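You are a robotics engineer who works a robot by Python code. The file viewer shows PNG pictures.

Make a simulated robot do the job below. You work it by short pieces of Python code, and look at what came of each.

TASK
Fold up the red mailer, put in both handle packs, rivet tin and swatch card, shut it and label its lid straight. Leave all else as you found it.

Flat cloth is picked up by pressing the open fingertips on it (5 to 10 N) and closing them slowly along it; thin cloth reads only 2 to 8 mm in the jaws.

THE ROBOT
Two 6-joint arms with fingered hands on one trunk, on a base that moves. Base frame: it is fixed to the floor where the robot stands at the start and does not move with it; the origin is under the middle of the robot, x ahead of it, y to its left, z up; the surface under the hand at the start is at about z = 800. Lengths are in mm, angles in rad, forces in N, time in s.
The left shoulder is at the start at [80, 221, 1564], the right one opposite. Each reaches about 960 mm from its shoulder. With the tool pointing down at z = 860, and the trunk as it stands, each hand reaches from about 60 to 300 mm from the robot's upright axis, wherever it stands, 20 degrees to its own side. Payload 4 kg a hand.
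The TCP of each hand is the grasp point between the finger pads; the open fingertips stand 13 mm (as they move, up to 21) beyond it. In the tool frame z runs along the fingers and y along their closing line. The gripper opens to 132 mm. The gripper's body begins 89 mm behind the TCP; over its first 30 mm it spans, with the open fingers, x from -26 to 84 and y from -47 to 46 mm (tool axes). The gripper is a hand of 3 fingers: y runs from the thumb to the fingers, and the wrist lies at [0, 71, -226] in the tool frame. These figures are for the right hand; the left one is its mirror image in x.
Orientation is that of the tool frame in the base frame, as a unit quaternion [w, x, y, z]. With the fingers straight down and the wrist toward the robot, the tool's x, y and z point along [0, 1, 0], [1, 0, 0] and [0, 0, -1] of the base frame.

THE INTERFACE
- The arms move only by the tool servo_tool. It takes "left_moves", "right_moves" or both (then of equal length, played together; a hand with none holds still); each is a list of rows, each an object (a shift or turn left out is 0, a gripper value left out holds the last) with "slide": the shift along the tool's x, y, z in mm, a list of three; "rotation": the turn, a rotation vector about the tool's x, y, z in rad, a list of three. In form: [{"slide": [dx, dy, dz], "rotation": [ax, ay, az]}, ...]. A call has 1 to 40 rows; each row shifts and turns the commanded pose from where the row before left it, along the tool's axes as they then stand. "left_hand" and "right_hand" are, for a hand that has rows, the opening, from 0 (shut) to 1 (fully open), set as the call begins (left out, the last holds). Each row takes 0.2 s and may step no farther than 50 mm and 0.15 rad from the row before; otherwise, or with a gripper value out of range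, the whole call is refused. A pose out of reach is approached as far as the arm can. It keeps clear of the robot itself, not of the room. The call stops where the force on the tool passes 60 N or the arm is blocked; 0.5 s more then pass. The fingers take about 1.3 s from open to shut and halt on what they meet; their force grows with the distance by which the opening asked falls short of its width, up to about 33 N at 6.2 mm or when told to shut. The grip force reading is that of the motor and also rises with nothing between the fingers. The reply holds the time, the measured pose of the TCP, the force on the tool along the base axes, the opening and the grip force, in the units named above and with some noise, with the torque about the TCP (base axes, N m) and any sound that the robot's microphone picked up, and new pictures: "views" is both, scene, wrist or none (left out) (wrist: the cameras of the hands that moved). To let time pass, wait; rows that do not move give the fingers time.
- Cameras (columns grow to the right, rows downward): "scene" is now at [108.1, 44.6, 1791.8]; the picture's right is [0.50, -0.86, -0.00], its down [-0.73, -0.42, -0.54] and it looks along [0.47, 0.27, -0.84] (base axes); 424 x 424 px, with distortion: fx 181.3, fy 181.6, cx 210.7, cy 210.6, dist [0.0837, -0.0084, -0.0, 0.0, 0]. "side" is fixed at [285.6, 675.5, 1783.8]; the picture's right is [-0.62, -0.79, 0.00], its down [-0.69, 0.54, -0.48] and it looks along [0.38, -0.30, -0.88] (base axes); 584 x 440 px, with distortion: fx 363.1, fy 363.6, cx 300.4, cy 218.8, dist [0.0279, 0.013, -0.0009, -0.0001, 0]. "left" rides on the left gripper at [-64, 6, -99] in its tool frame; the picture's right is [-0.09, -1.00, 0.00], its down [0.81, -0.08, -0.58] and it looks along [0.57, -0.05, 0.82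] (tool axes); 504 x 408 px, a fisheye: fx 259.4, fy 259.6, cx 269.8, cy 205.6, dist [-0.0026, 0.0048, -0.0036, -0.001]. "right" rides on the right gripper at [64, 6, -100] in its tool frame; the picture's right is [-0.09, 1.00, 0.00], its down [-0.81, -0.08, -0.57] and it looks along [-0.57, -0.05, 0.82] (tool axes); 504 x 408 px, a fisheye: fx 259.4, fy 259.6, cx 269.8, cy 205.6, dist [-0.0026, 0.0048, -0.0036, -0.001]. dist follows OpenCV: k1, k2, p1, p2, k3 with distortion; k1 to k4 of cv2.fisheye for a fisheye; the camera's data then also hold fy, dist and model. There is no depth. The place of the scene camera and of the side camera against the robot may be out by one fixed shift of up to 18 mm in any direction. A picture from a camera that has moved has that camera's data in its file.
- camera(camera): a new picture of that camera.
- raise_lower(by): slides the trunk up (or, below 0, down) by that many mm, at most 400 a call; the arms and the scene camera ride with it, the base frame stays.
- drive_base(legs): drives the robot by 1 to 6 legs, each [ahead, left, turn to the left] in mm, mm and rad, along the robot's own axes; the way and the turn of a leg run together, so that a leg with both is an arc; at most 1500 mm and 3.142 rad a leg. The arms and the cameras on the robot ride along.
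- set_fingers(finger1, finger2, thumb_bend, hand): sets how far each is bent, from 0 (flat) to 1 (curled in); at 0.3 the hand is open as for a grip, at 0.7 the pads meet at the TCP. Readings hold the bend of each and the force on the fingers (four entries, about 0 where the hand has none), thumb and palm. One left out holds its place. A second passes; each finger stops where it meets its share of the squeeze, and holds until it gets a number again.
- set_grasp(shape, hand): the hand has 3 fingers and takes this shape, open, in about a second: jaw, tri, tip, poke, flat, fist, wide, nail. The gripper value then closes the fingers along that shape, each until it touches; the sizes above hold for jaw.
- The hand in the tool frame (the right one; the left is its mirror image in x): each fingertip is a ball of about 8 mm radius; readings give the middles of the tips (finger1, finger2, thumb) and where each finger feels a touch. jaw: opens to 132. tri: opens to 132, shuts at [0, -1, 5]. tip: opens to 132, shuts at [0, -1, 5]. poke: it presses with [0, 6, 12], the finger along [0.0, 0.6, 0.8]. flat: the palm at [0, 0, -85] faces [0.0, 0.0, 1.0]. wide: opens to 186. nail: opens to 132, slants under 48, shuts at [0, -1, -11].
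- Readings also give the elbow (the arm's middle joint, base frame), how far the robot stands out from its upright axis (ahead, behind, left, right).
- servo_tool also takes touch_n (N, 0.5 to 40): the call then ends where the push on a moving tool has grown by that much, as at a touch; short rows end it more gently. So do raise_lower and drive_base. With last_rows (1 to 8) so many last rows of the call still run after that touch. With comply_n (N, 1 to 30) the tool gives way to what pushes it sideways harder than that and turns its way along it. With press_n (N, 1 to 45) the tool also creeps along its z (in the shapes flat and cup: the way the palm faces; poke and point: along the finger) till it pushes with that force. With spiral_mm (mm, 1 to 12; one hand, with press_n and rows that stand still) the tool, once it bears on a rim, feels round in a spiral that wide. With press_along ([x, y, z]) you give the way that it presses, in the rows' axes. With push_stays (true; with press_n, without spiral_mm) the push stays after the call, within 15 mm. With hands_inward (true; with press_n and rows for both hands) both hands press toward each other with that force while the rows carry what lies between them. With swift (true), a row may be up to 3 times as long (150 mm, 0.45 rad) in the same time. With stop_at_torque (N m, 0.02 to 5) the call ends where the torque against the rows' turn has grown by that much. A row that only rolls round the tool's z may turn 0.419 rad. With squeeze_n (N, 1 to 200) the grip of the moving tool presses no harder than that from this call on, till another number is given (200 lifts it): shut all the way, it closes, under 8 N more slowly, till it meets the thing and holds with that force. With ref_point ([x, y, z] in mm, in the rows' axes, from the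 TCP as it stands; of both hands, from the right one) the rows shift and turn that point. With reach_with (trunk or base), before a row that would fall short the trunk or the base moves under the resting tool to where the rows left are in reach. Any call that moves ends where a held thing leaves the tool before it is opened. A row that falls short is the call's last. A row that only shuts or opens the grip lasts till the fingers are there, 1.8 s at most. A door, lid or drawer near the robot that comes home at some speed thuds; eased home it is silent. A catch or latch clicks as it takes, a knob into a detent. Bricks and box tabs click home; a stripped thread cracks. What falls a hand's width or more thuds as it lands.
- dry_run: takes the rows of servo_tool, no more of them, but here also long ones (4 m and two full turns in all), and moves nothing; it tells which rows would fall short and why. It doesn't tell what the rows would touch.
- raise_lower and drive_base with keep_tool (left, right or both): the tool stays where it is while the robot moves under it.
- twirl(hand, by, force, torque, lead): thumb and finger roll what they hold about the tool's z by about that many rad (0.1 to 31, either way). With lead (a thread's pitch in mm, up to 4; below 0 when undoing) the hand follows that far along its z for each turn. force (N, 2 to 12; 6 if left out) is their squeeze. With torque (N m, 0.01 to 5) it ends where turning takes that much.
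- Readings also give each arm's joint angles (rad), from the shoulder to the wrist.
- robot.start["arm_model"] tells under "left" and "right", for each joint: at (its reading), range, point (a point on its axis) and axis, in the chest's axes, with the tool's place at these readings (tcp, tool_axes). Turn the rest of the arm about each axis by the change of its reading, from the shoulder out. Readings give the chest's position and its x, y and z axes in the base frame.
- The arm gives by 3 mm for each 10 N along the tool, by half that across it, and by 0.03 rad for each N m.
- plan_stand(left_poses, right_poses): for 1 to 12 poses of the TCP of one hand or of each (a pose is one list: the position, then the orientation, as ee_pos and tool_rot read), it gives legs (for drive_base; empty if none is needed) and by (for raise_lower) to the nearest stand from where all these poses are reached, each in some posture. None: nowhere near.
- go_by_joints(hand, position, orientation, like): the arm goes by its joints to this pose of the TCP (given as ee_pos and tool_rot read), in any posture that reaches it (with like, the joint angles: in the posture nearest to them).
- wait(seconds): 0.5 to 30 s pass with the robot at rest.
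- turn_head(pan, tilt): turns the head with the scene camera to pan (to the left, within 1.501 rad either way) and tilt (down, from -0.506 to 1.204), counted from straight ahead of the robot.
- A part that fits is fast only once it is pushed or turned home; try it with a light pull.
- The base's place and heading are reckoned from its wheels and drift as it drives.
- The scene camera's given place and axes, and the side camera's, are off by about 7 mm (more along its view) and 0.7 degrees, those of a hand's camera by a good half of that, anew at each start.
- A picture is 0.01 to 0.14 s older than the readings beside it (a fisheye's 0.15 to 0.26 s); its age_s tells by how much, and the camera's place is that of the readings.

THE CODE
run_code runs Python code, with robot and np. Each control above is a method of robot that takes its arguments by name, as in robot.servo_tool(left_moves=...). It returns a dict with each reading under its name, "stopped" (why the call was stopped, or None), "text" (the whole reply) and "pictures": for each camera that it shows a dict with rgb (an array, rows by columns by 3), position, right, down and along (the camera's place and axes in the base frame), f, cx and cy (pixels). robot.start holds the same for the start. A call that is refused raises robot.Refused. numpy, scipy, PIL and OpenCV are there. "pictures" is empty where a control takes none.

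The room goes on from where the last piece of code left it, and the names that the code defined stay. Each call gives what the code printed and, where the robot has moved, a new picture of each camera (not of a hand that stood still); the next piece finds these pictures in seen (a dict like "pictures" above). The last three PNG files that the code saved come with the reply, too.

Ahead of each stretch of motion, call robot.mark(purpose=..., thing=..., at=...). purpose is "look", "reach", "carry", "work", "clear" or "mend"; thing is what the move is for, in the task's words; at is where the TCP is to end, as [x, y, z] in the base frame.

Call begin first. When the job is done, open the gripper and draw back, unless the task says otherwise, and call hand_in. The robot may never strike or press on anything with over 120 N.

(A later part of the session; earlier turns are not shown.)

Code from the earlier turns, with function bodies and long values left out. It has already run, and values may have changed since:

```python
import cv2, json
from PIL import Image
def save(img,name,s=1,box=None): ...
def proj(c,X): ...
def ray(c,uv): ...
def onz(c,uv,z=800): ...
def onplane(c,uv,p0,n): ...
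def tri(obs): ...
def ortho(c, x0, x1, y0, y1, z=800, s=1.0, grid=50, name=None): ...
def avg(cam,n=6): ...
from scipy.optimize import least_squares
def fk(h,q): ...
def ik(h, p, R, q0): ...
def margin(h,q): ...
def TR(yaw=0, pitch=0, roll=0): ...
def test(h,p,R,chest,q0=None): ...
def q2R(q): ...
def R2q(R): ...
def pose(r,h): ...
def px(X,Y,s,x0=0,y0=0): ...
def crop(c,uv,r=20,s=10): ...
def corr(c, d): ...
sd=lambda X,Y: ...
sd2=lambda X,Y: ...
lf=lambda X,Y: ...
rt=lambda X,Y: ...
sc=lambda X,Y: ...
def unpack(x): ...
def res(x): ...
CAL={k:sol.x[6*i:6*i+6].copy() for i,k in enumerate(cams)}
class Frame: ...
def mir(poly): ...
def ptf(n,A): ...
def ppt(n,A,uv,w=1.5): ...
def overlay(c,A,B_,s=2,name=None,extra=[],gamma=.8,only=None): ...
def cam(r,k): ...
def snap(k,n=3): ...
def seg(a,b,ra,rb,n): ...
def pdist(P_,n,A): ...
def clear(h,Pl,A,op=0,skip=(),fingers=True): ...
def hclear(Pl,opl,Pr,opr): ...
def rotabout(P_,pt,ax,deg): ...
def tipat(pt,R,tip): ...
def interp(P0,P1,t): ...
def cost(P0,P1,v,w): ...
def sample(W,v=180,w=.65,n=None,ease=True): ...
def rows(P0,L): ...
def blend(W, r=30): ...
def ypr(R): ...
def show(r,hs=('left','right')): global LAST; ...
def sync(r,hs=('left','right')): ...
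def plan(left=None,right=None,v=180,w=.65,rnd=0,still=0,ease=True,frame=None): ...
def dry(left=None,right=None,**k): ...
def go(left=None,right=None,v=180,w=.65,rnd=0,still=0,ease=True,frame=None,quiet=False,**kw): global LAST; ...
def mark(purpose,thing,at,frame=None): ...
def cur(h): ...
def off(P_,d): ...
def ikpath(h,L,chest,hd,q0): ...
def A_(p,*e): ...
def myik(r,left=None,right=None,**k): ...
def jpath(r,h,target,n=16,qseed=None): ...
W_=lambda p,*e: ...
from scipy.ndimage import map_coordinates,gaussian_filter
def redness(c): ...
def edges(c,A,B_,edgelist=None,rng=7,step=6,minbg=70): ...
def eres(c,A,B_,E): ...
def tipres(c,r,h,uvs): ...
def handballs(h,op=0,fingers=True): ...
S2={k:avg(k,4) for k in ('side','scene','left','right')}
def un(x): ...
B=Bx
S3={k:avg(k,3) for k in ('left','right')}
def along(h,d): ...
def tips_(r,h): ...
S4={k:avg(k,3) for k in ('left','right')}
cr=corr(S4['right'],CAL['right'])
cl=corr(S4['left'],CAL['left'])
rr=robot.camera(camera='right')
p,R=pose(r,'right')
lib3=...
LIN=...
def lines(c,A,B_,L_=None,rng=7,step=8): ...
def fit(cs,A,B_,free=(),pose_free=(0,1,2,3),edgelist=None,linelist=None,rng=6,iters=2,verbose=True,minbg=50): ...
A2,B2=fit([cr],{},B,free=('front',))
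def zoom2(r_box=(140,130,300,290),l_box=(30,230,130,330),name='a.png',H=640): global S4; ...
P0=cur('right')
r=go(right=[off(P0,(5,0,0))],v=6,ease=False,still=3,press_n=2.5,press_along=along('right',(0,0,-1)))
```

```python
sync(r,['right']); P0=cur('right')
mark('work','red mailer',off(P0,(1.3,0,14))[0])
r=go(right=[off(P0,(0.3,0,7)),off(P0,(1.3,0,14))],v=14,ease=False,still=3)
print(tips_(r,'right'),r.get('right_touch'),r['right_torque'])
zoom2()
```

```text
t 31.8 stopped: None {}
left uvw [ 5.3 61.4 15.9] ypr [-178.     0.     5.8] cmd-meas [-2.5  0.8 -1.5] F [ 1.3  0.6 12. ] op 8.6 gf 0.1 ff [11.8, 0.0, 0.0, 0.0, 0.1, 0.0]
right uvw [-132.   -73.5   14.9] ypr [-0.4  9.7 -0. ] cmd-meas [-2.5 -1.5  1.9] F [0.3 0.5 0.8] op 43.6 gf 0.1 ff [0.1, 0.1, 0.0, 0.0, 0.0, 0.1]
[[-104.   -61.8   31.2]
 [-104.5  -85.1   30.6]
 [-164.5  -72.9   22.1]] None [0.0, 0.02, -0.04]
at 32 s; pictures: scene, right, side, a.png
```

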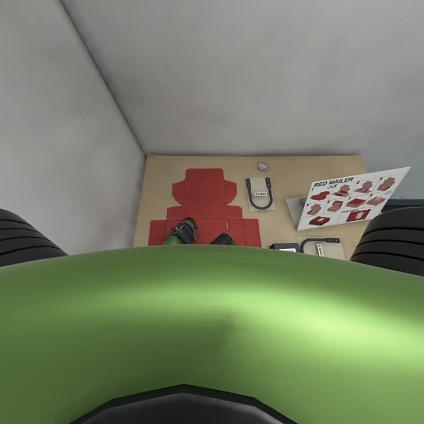

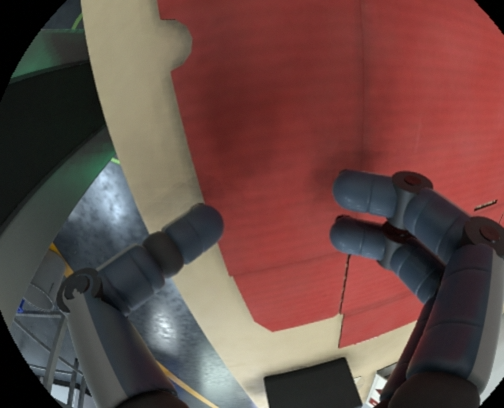

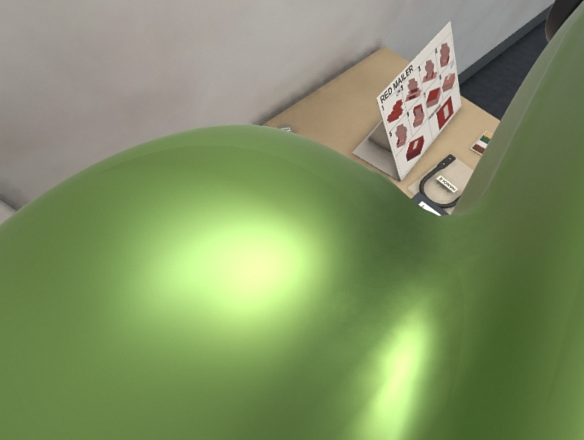

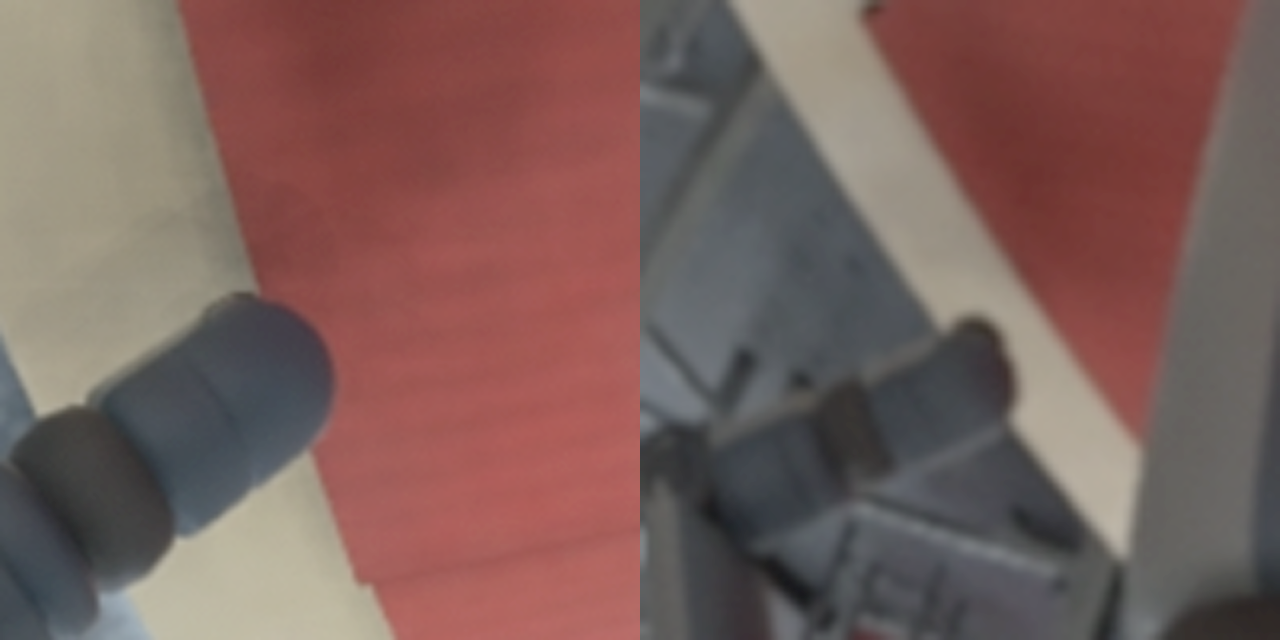

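```python
sync(r,['right'])
S5={k:avg(k,10) for k in ('left','right')}; r5=r
cr=corr(S5['right'],CAL['right']); cl=corr(S5['left'],CAL['left'])
for cs in ([cr],[cl],[cr,cl]):
    A2,B2=fit(cs,{},B,rng=14,iters=1,verbose=False); A2,B2=fit(cs,{},B2,rng=5,verbose=False); print(B.l(B2.o),B2.yaw-B.yaw)
A3,B3=fit([cr,cl],{},B2,free=('front',))
def big(c,b,s,g=.6): return (255*(cv2.resize(c['rgb'][b[1]:b[3],b[0]:b[2]],None,fx=s,fy=s,interpolation=cv2.INTER_CUBIC)/255.)**g).astype(np.uint8)
Image.fromarray(np.vstack([np.hstack([big(cr,(170,190,230,250),9),big(cr,(320,160,380,220),9),big(cl,(60,265,105,310),12)]),np.hstack([big(cl,(270,160,330,220),9),big(cl,(215,135,275,195),9),big(cl,(130,15,190,75),9)])])).save('a.png')
overlay(cl,A2,B2,2,'b.png');
```

```text
[4.5 1.7 0.5] 0.8569223675937008
[3.2 1.4 0.1] 1.3328901170065621
[ 3.7  1.5 -0. ] 1.296995579149518
fit [(102, 0.72), (242, 0.69)] d [ 0.7 -0.  -0.9] dyaw -0.19 {'front': 1.7}
at 32 s; pictures: a.png, b.png
```

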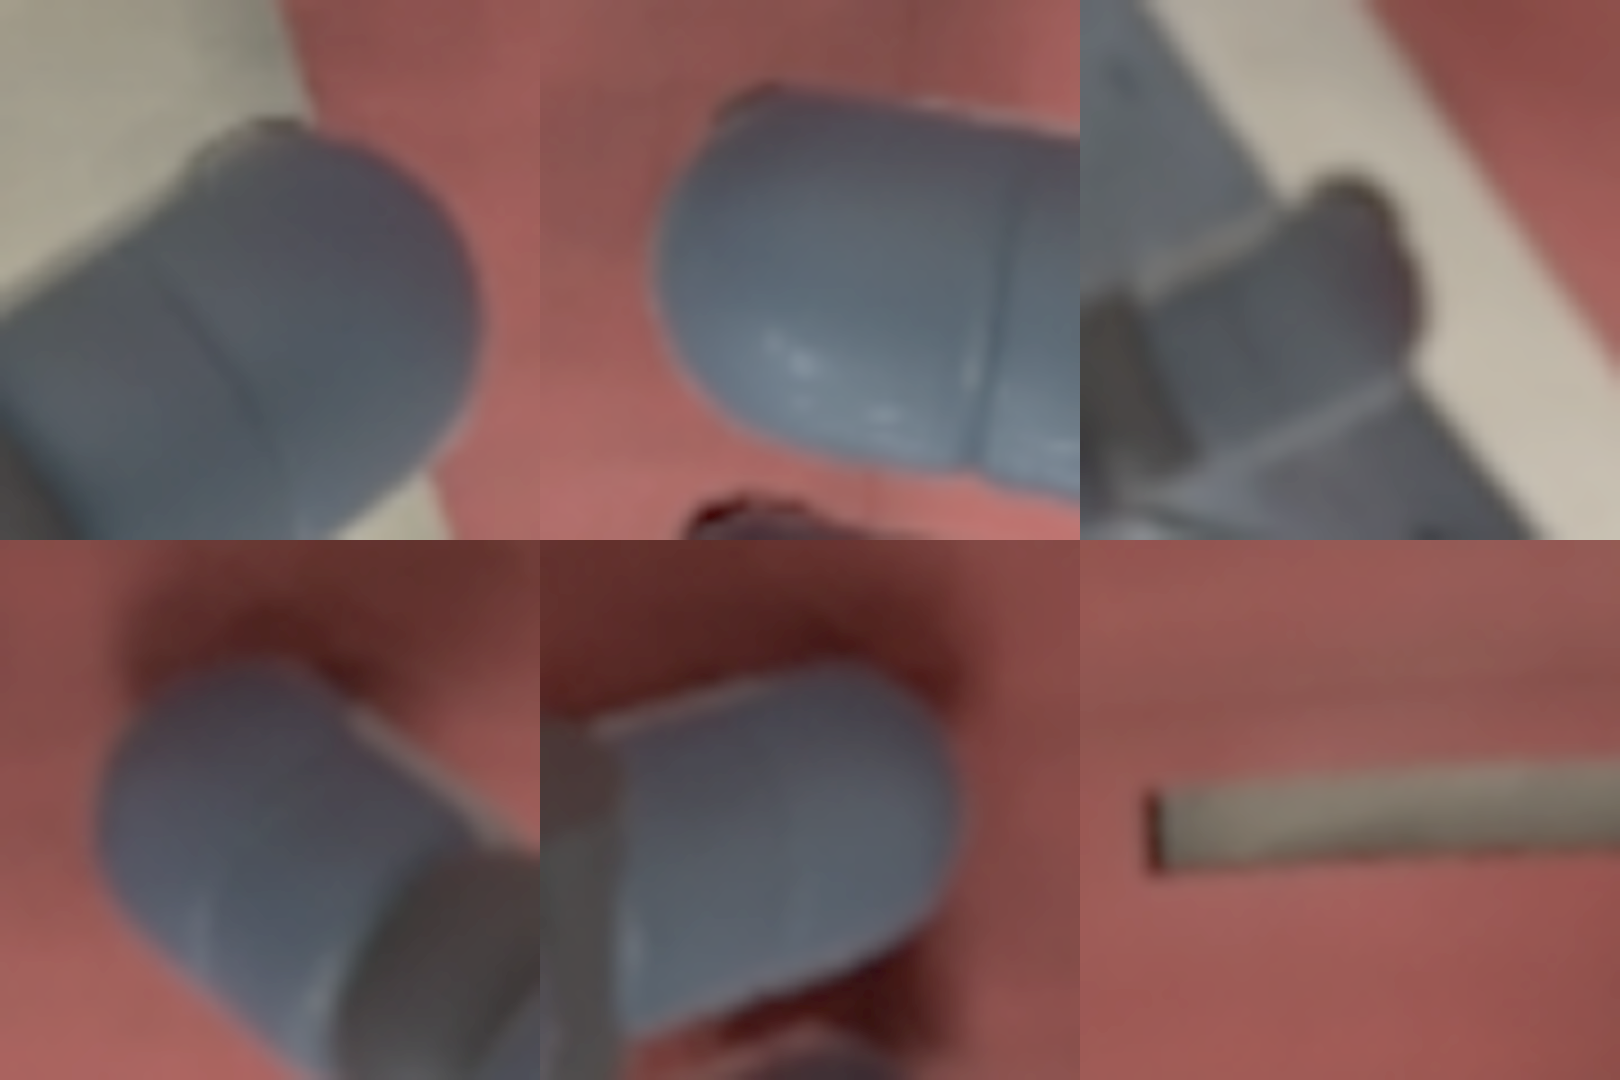

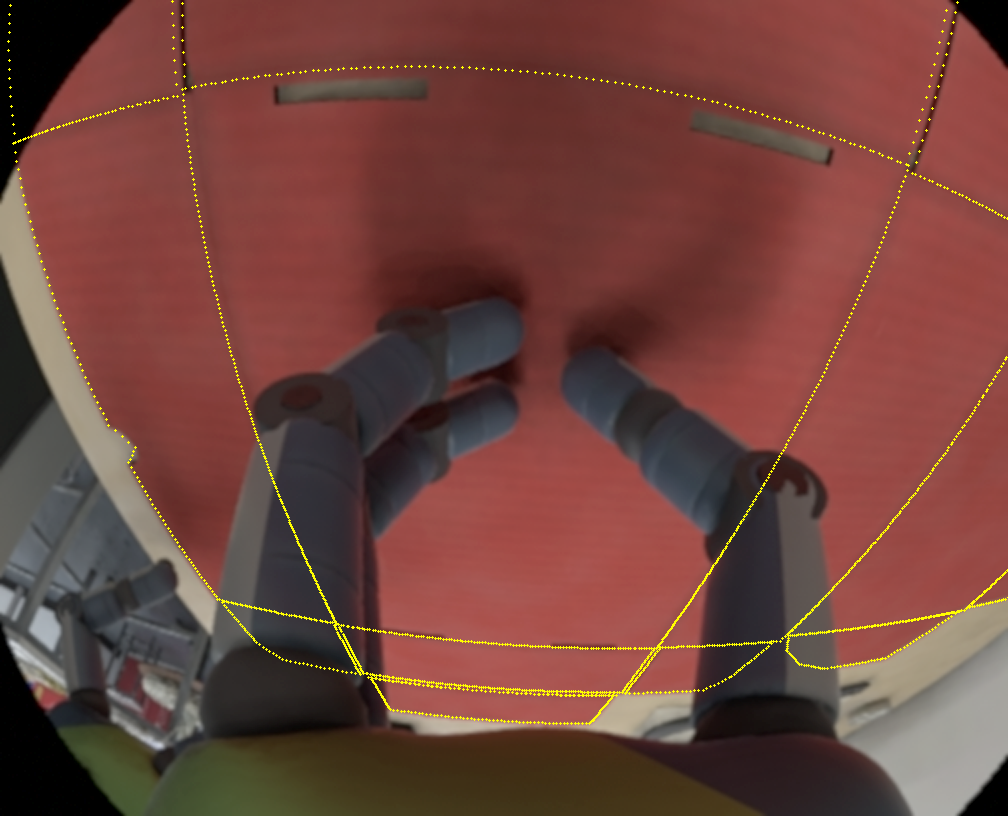

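```python
B=B2
p,R=pose(r5,'right')
def tl(c,uv,x): return R.T@(onplane(c,uv,p+R[:,0]*x,R[:,0])-p)
for x_ in (0,4):
    print(x_,'thumb nail (right cam)',tl(cr,px(295,122,9,170,190),x_),tl(cr,px(250,120,9,170,190),x_),tl(cr,px(195,160,9,170,190),x_))
    print('finger nail',tl(cr,px(720-540,115,9,320,160),12+x_),tl(cr,px(765-540,88,9,320,160),12+x_))
    print('left cam nub',tl(cl,px(265,172,12,60,265),x_),tl(cl,px(300,185,12,60,265),x_),'centre',tl(cl,px(245,300,12,60,265),0))
print(r5['text'])
```

```text
0 thumb nail (right cam) [ -0.  -31.    2.7] [  0.  -33.5   3.2] [  0.  -35.7   0. ]
finger nail [12.  28.9 -0.7] [12.  31.6  1.6]
left cam nub [ -0.  -34.4  -2.9] [ -0.  -30.4  -2.5] centre [ -0.  -28.7 -14.2]
4 thumb nail (right cam) [  4.  -28.6  -3.4] [  4.  -31.   -2.9] [  4.  -33.1  -5.9]
finger nail [16.  27.  -7.9] [16.  29.5 -5.8]
left cam nub [  4.  -31.1  -4.3] [  4.  -27.1  -4. ] centre [ -0.  -28.7 -14.2]
time_s: 31.8
left_ee_pos: [554.8, 551.7, 818.6]
left_tool_rot: [0.034, 0.738, -0.673, 0.037]
left_ft_force: [1.3, 0.7, 12.0]
left_mean force: [0.74, 0.36, 14.48]
left_still pressing with: 14
left_torque: [0.18, 0.15, -0.04]
left_grip_width: 8.6
left_grip_force: 0.1
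left_shape: jaw
left_bend: [0.67, 0.67, 0.67]
left_finger forces: [11.8, 0.0, 0.0, 0.0, 0.1, 0.0]
left_fingertips: [[-11.6, 12.7, 6.0], [11.8, 12.3, 5.4], [-0.3, -14.4, 3.7]]
left_touch: [[-16.3, 12.4, 15.2], -, -]
left_joint angles: [-0.606, -0.382, 0.0, 1.587, -0.565, -0.648, -2.107]
left_elbow: [222.1, 727.3, 1203.4]
right_ee_pos: [425.4, 409.2, 817.6]
right_tool_rot: [0.058, 0.686, 0.722, 0.061]
right_ft_force: [0.3, 0.5, 0.8]
right_mean force: [-0.17, -0.25, 0.06]
right_torque: [0.0, 0.02, -0.04]
right_grip_width: 43.6
right_grip_force: 0.1
right_shape: nail
right_bend: [0.6, 0.6, 0.48]
right_finger forces: [0.1, 0.1, 0.0, 0.0, 0.0, 0.1]
right_fingertips: [[11.9, 30.3, -11.3], [-11.4, 29.8, -10.8], [0.4, -30.8, -12.5]]
right_joint angles: [-0.92, -0.358, 0.0, 1.597, 0.414, -1.576, 0.855]
right_elbow: [281.9, 151.9, 1198.4]
right joints allow a turn about the tool's z of: [1.571, -4.189]
trunk travel left (down, up): [-817.0, 23.0]
robot x, y, heading: [242.7, 443.1, 0.059]
stands out: [375.0, 290.0, 357.0, 377.0]
chest position: [244.0, 448.0, 1563.6]
chest axes: [[0.9983, 0.0575, 0.0], [-0.0575, 0.9983, 0.0001], [0.0, -0.0001, 1.0]]
head pan, tilt: [0.0, 1.201]
at 32 s; pictures: none, as the robot has not moved
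```

```python
NAIL=np.array([0,-29.5,-2.5])
mark('mend','red mailer',(-140,-42,3))
sync(r,['left'])
r=robot.servo_tool(left_moves=[{}]*3,press_n=27,push_stays=True); sync(r,['left'])
Rn=TR(0,8)
r=go(right=[tipat((-173,-50,9),Rn,NAIL),tipat((-174,-42,4),Rn,NAIL)],v=60,rnd=5,quiet=True)
r=go(right=[tipat((-174,-42,-6),Rn,NAIL)],v=12,ease=False,touch_n=2.5)
print(tips_(r,'right'),r.get('right_touch'))
P0=cur('right')
r=go(right=[off(P0,(6,0,0))],v=8,ease=False,still=2,press_n=2.5,press_along=along('right',(0,0,-1)))
print(tips_(r,'right'),r.get('right_touch'),r['right_mean force'])
zoom2(l_box=(10,200,110,300))
```

```text
t 36.4 stopped: stopped in row 5 (right hand): the force on the tool changed by as much as was asked; the commanded pose now lies on the row's line, as far along as the tool got {}
left uvw [ 2.4 59.5 15. ] ypr [-179.3    0.2    5.3] cmd-meas [ 0.6 -0.5 -0.3] F [-1.4  3.  25.7] op 10.3 gf 0.1 ff [25.8, 0.2, 0.0, 0.0, 0.8, 0.0]
right uvw [-143.9  -44.8    1.1] ypr [ 0.1  8.3 -0.2] cmd-meas [-0.5  2.8 -5.4] F [0.1 0.3 1.8] op 43.9 gf 0.2 ff [0.0, 0.0, 0.0, 0.1, 1.3, 0.1]
[[-115.6  -32.8   16.6]
 [-115.9  -56.1   16.1]
 [-176.2  -44.5    9. ]] [None, None, [0.5, -30.4, -1.0]]
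t 38.2 stopped: None {}
left uvw [ 2.2 59.6 15.7] ypr [-179.3    0.2    5.3] cmd-meas [ 0.8 -0.6 -1. ] F [-0.4  3.  28.2] op 10.1 gf 0.0 ff [27.9, 0.0, 0.0, 0.0, 0.0, 0.0]
right uvw [-138.7  -43.2    2.3] ypr [ 0.1  8.3 -0.2] cmd-meas [ 0.8 -1.6 -1.2] F [-2.1  0.2  2.2] op 44.3 gf 0.1 ff [0.0, 0.1, 0.0, 0.0, 2.9, 0.1]
[[-110.3  -31.2   17.8]
 [-110.7  -54.5   17.3]
 [-172.3  -44.     9.5]] [None, None, [-0.1, -30.9, -2.5]] [-2.07, -0.15, 2.8]
at 38 s; pictures: scene, right, side, a.png
```

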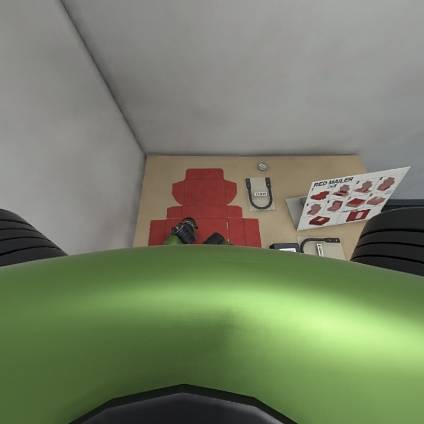

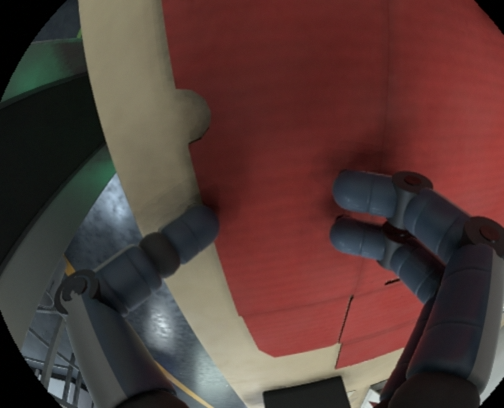

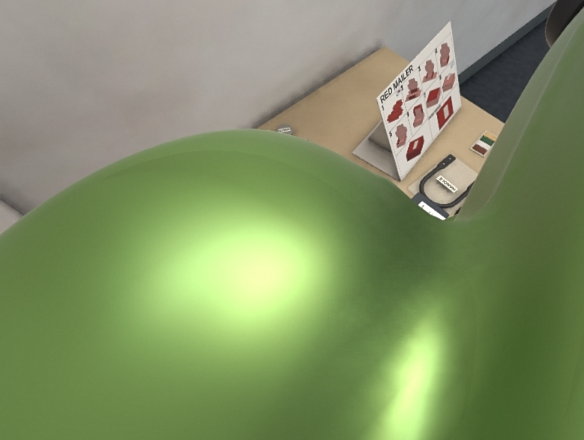

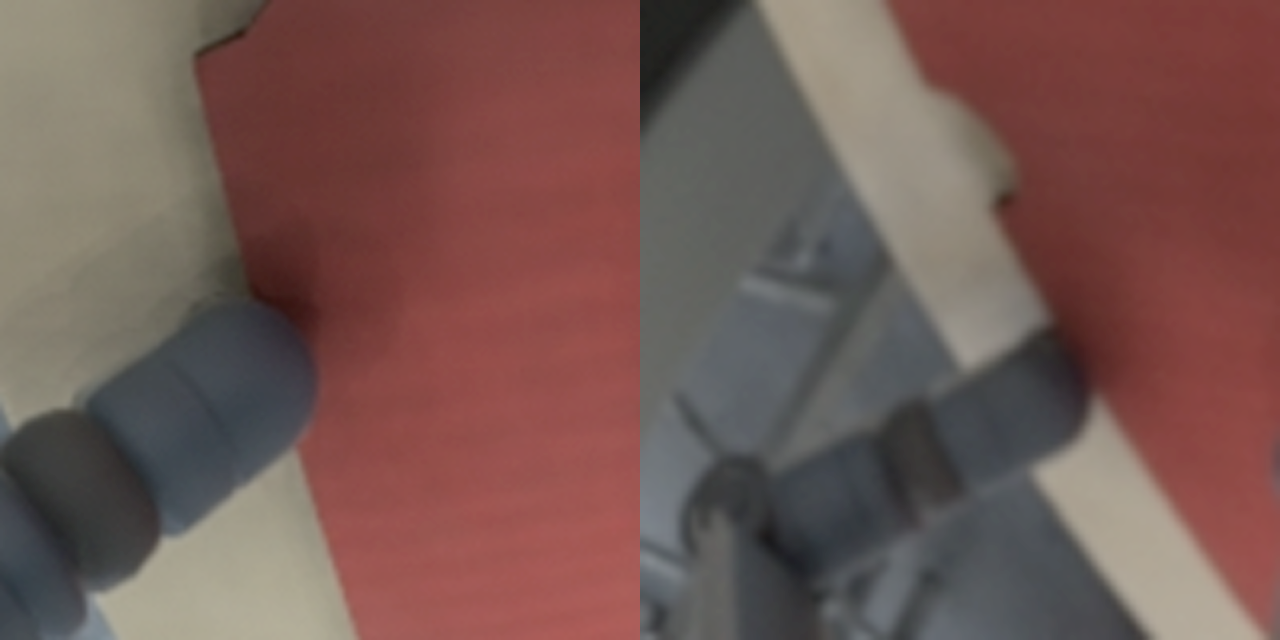

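```python
P0=cur('right')
r=go(right=[off(P0,(5.5,0,0))],v=9,ease=False,still=3,press_n=3,press_along=along('right',(0,0,-1)))
print(tips_(r,'right'),r.get('right_touch'),r['right_mean force'])
zoom2(l_box=(10,200,110,300))
```

```text
t 40.3 stopped: None {}
left uvw [ 2.3 58.5 14.7] ypr [-179.3    0.     5.4] cmd-meas [0.6 0.5 0. ] F [ 1.5  3.1 24.6] op 11.0 gf 0.1 ff [24.3, 0.0, 0.0, 0.1, 0.6, 0.0]
right uvw [-136.5  -46.     1.2] ypr [ 0.2  7.8 -0.2] cmd-meas [ 4.1  1.2 -0.1] F [-9.1  0.3  4.5] op 46.3 gf 0.0 ff [0.0, 0.0, 0.0, 0.0, 13.1, 0.0]
[[-108.   -34.    16.4]
 [-108.4  -57.3   15.9]
 [-169.6  -46.5    8. ]] [None, None, [0.6, -33.0, -1.6]] [-8.19, 0.62, 3.85]
at 40 s; pictures: scene, right, side, a.png
```

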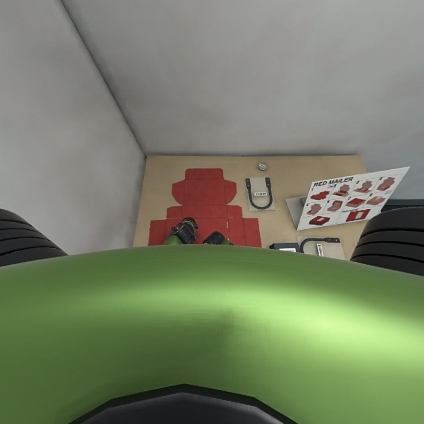

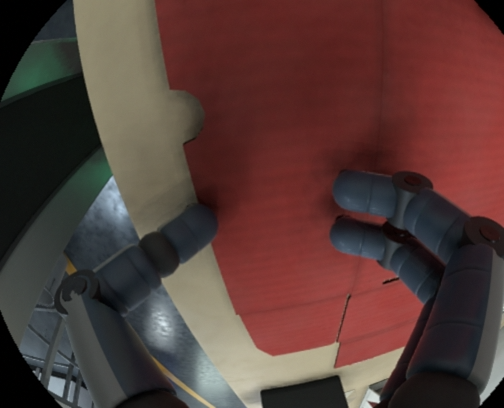

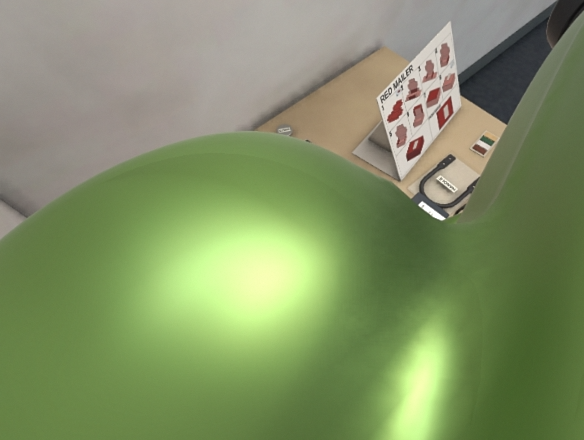

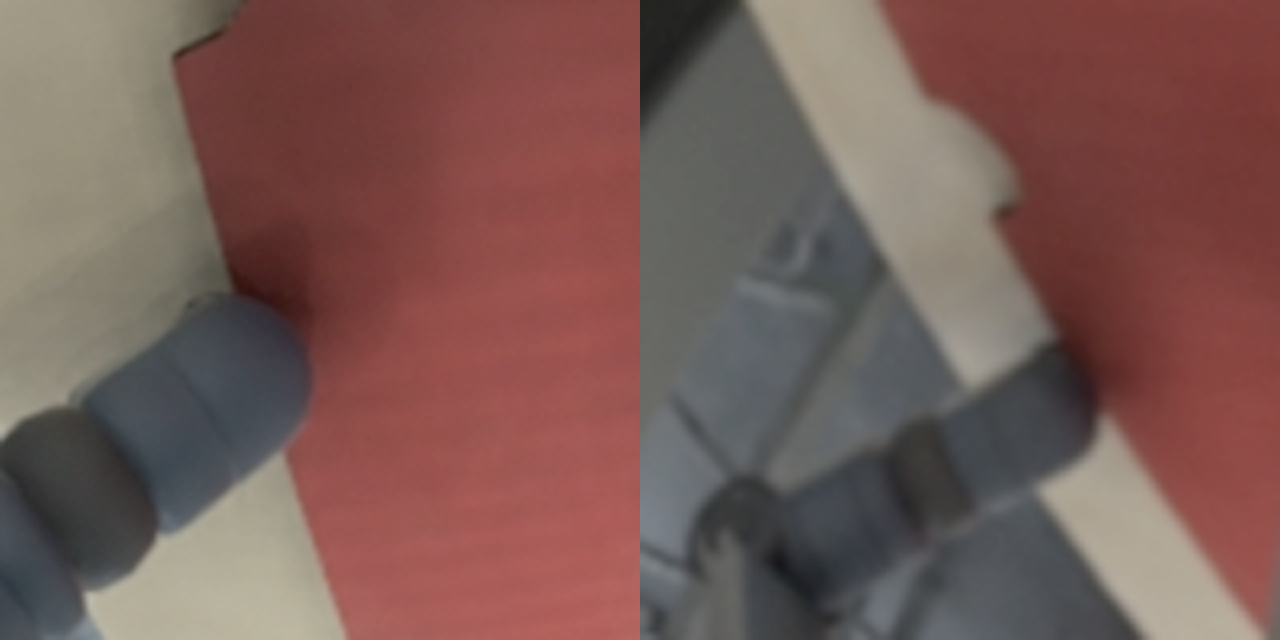

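```python
P0=cur('right')
mark('work','red mailer',off(P0,(3,0,22))[0])
r=go(right=[off(P0,(0.2,0,6)),off(P0,(1.2,0,14)),off(P0,(3,0,22))],v=16,ease=False,still=1,press_n=8,press_along=along('right',(1,0,0)))
print(tips_(r,'right'),r.get('right_touch'),r.get('right_mean force'))
zoom2(l_box=(10,200,130,320))
```

```text
t 42.3 stopped: None {}
left uvw [ 2.8 59.  16.4] ypr [-179.3    0.1    5.4] cmd-meas [ 0.2 -0.  -1.7] F [ 1.9  1.6 26.9] op 10.2 gf 0.0 ff [26.9, 0.0, 0.2, 0.0, 0.0, 0.0]
right uvw [-128.8  -44.2   23.4] ypr [ 0.1  8.3 -0. ] cmd-meas [-0.6 -0.6 -0.3] F [-0.  -0.5  0. ] op 43.4 gf 0.1 ff [0.1, 0.1, 0.0, 0.0, 0.0, 0.0]
[[-100.5  -32.3   38.9]
 [-100.9  -55.6   38.4]
 [-160.9  -44.8   30.1]] None None
at 42 s; pictures: scene, right, side, a.png
```

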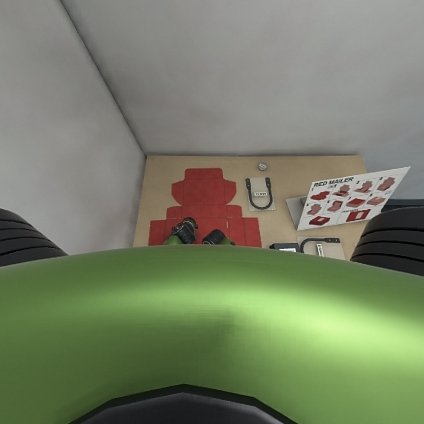

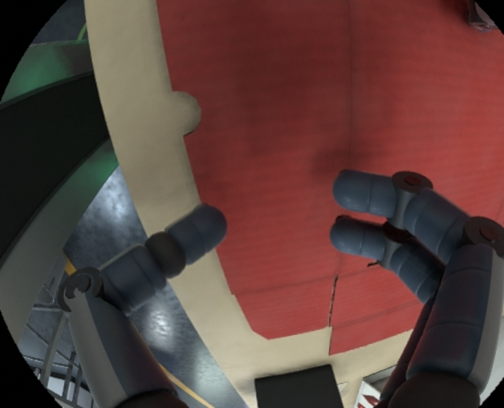

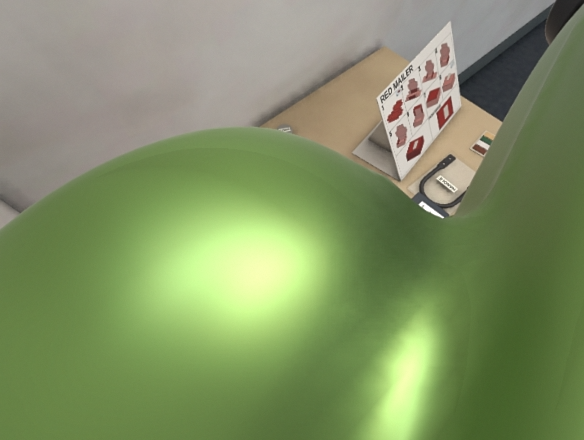

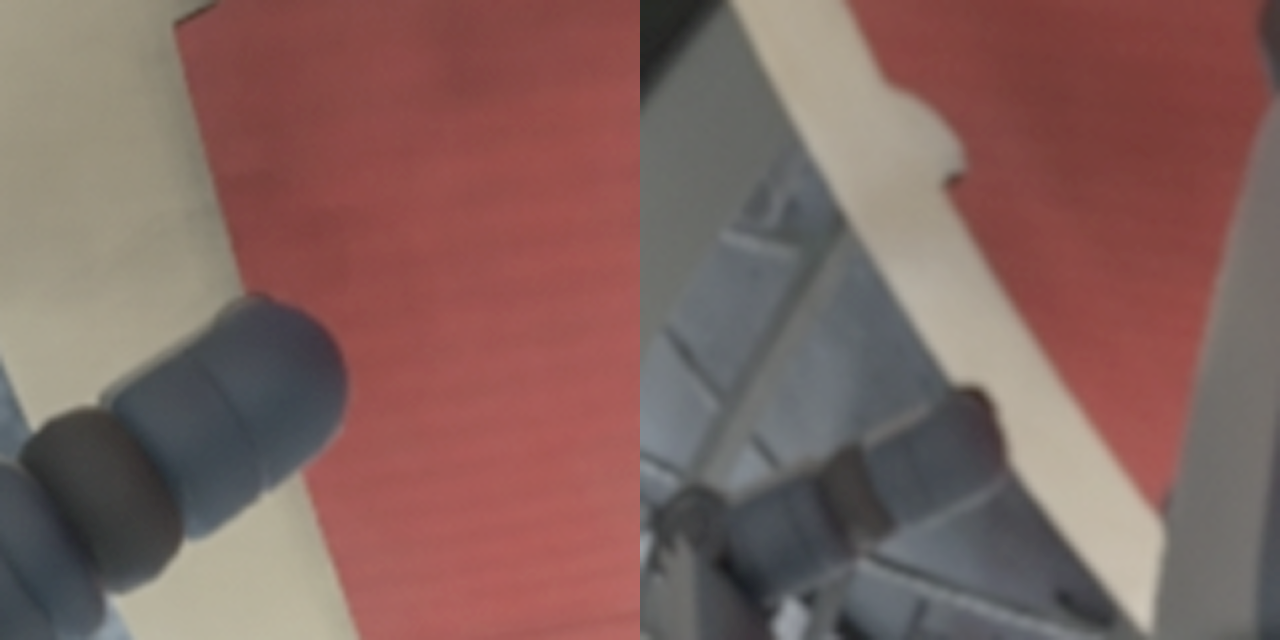

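```python
print(r['text'][:200]); print([l for l in r['text'].split('\n') if 'right' in l and ('press' in l or 'went' in l or 'mean' in l)])
sync(r,['right'])
S6={k:avg(k,6) for k in ('left','right')}
cr=corr(S6['right'],CAL['right']); cl=corr(S6['left'],CAL['left'])
A2,B2=fit([cr,cl],{},B); A2,B2=fit([cr,cl],{},B2,free=('front',)); A2,B2=fit([cr],{},B2,free=('front',)); A2,B2=fit([cl],{},B2,free=('front',))
Image.fromarray(np.hstack([big(S5['left'],(0,40,150,340),4),big(S6['left'],(0,40,150,340),4)])).save('a.png')
Image.fromarray(big(S6['right'],(150,180,420,400),5)).save('b.png')
```

```text
time_s: 42.3
left_ee_pos: [554.6, 550.9, 819.0]
left_tool_rot: [0.032, 0.738, -0.673, 0.034]
left_ft_force: [1.8, 1.7, 26.9]
left_still pressing with: 27
left_torque: [0.41, 0.32, -0.04]
left_grip_wid
[]
fit [(113, 0.87), (243, 0.63)] d [ 3.5 -0.3 -0.1] dyaw 0.65 {}
fit [(113, 0.66), (243, 0.75)] d [ 0.4 -0.2 -0.7] dyaw -0.10 {'front': 1.2}
fit [(113, 0.87)] d [1.  3.5 1.2] dyaw -0.26 {'front': 2.9}
fit [(242, 0.65)] d [-1.5 -3.5 -1. ] dyaw 0.38 {'front': 0.7}
at 42 s; pictures: a.png, b.png
```

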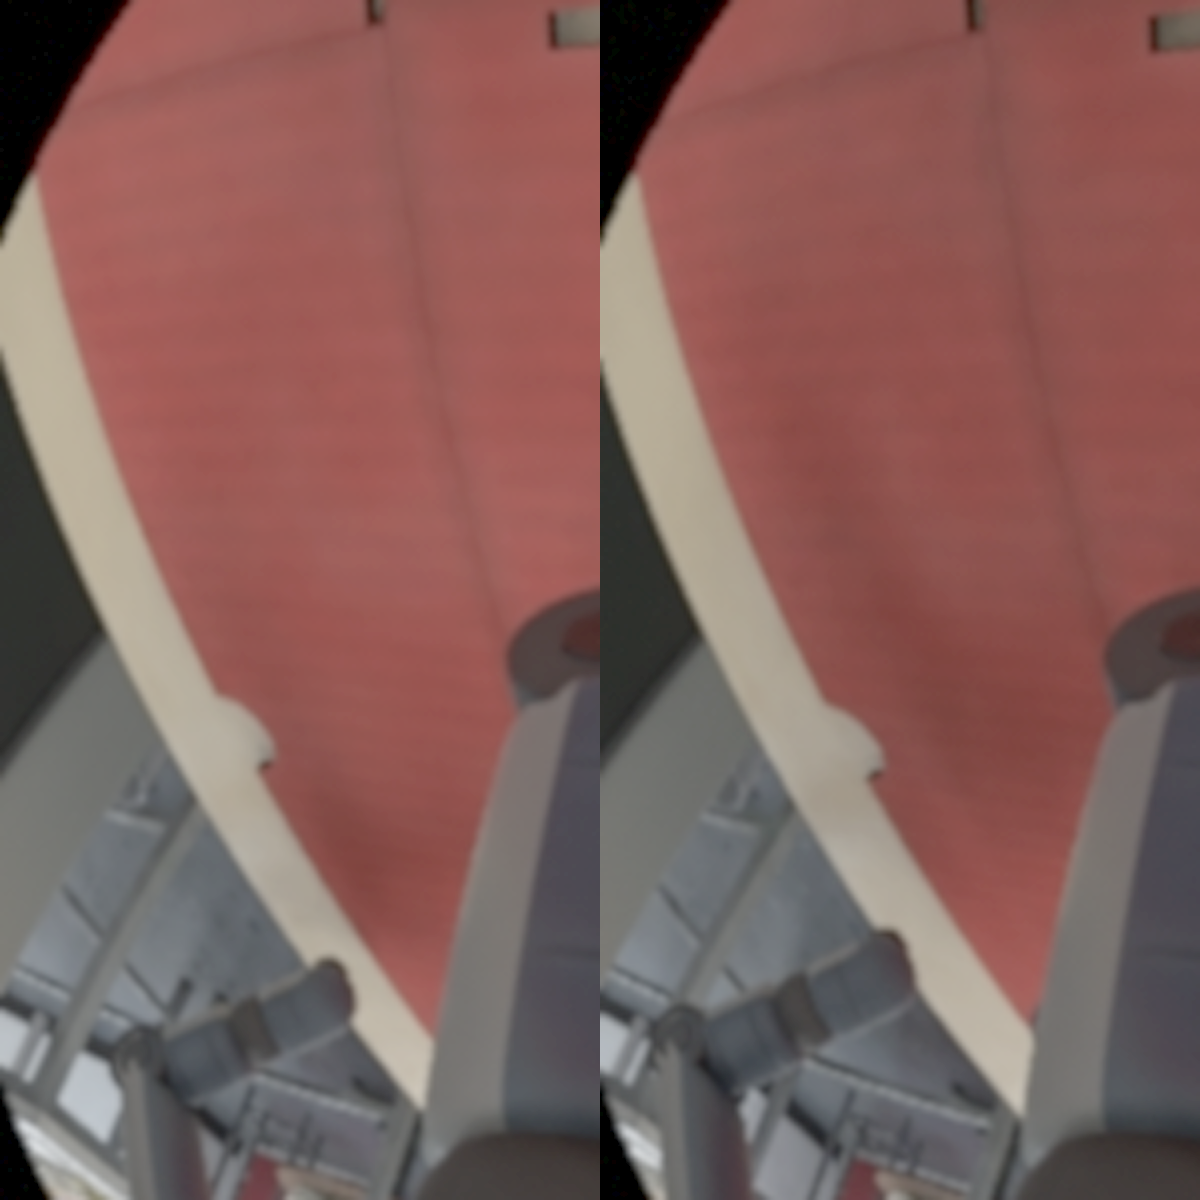

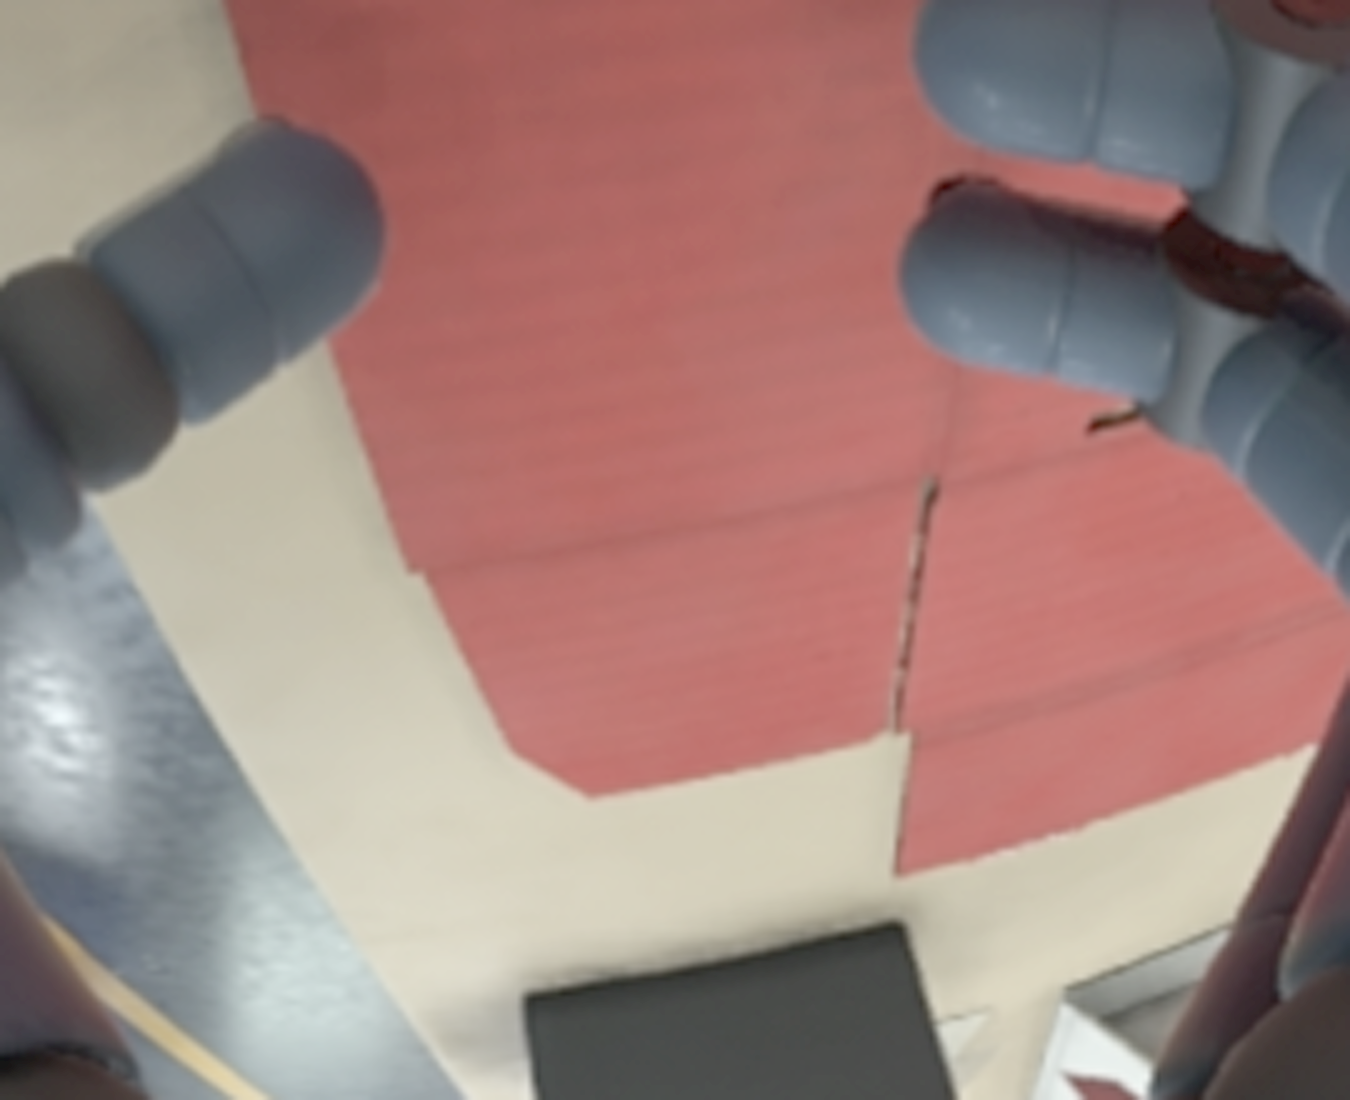

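```python
A2,B=fit([cr,cl],{},B)
Rn=TR(0,31)
NAIL=np.array([0,-30.3,-2.2])
P1=tipat((-173,-42,12),TR(0,20),NAIL);P2=tipat((-174,-42,3.5),Rn,NAIL)
print(P2[0],hclear(cur('left'),10,P2,44)); myik(r,right=[P1,P2])
t=dry(right=[P1,P2]); print(t)
if t.startswith('every'):
    mark('mend','red mailer',P2[0])
    r=go(right=[P1,P2],v=80,w=.5,rnd=5,quiet=True)
    r=go(right=[off(P2,(0,0,-10))],v=12,ease=False,touch_n=2.5)
    print(tips_(r,'right'),r.get('right_touch'))
    zoom2(l_box=(10,200,130,320))
```

```text
fit [(113, 0.87), (243, 0.63)] d [ 3.5 -0.3 -0.1] dyaw 0.65 {}
[-146.9  -42.    17.2] (70, 'wrist', 'wrist')
right 0.42/5 0.52/5 0.62/5 0.56/0 0.51/0 [-1.36, -0.38, 0.0, 1.6, 0.16, -1.26, 1.28]
every row is in reach
right fingertips at the last pose, as now bent (base frame): [[436.0, 451.0, 844.0], [438.0, 427.0, 844.0], [384.0, 434.0, 814.0]]
t 45.5 stopped: stopped in row 5 (right hand): the force on the tool changed by as much as was asked; the commanded pose now lies on the row's line, as far along as the tool got {}
left uvw [ 0.3 59.3 16.3] ypr [179.9   0.1   5.4] cmd-meas [-0.2  0.  -1.6] F [ 2.9  2.8 25.4] op 10.8 gf 0.1 ff [26.2, 0.1, 0.0, 0.0, 0.0, 0.0]
right uvw [-149.1  -41.9   11.9] ypr [ 0.  30.7 -0.1] cmd-meas [ 2.3 -0.1 -4.7] F [0.4 0.1 0.5] op 43.5 gf 0.1 ff [0.1, 0.0, 0.0, 0.0, 0.9, 0.0]
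[[-128.9  -29.9   37.1]
 [-129.   -53.2   36.5]
 [-181.4  -42.4    5.9]] [None, None, [-0.4, -31.3, -0.9]]
at 45 s; pictures: scene, right, side, a.png
```

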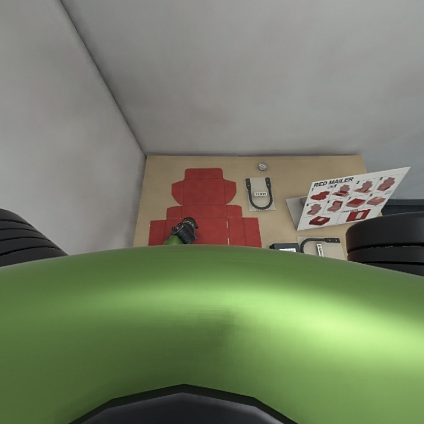

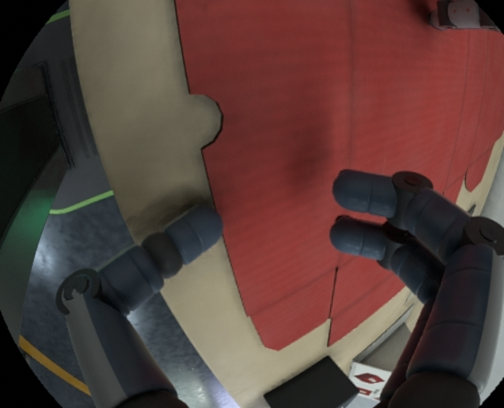

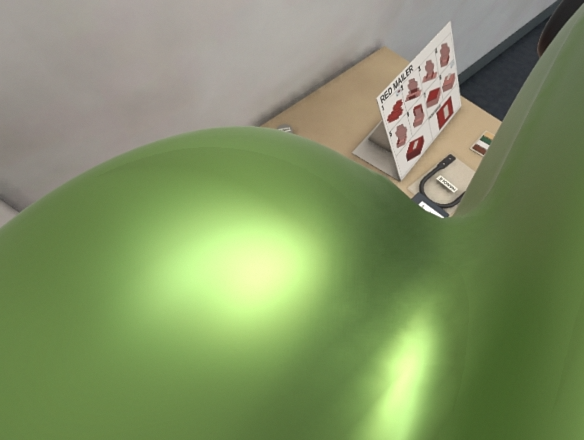

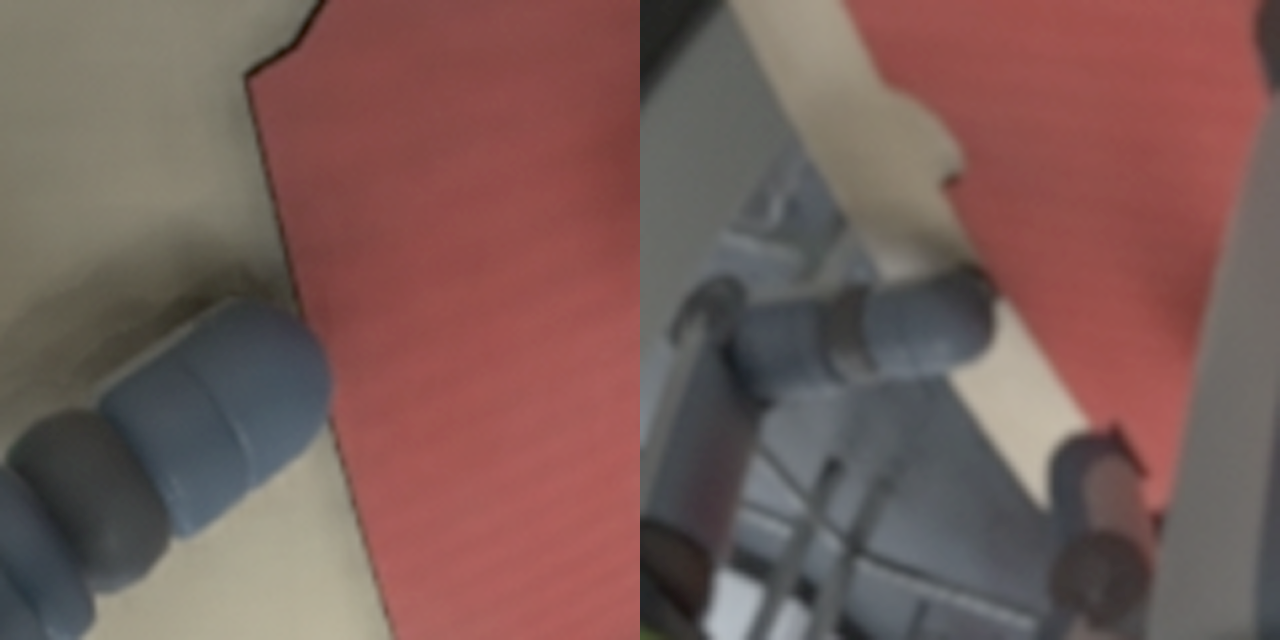

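```python
S7={k:avg(k,16) for k in ('left','right')}; r7=r
cr=corr(S7['right'],CAL['right']); cl=corr(S7['left'],CAL['left'])
p,R=pose(r7,'right')
# rectify the left picture onto the plane of the near finger, in the right tool's y-z axes
def toolplane(c,p,R,x,y0,y1,z0,z1,s=14):
    Y,Z=np.meshgrid(y0+(np.arange(int((y1-y0)*s))+.5)/s,z0+(np.arange(int((z1-z0)*s))+.5)/s)
    uv=proj(c,np.stack([np.full_like(Y,x),Y,Z],-1)@R.T+p).astype(np.float32)
    im=(255*(cv2.remap(c['rgb'],uv[...,0],uv[...,1],cv2.INTER_LANCZOS4)/255.)**.6).astype(np.uint8)
    for y in range(int(np.ceil(y0/10)*10),int(y1),10):
        for z in range(int(np.ceil(z0/10)*10),int(z1),10):
            cv2.drawMarker(im,(int((y-y0)*s),int((z-z0)*s)),(255,255,0),cv2.MARKER_CROSS,6,1)
        cv2.putText(im,str(y),(int((y-y0)*s),12),0,.4,(255,255,0),1)
    for z in range(int(np.ceil(z0/10)*10),int(z1),10): cv2.putText(im,str(z),(0,int((z-z0)*s)),0,.4,(255,255,0),1)
    return im
Image.fromarray(np.hstack([toolplane(cl,p,R,0,-62,-10,-42,12),toolplane(cl,p,R,12,10,62,-42,12)])).save('a.png')
print(R.T@(cl['position']-p))
```

```text
[178.3 178.2 -15.5]
at 45 s; pictures: a.png
```

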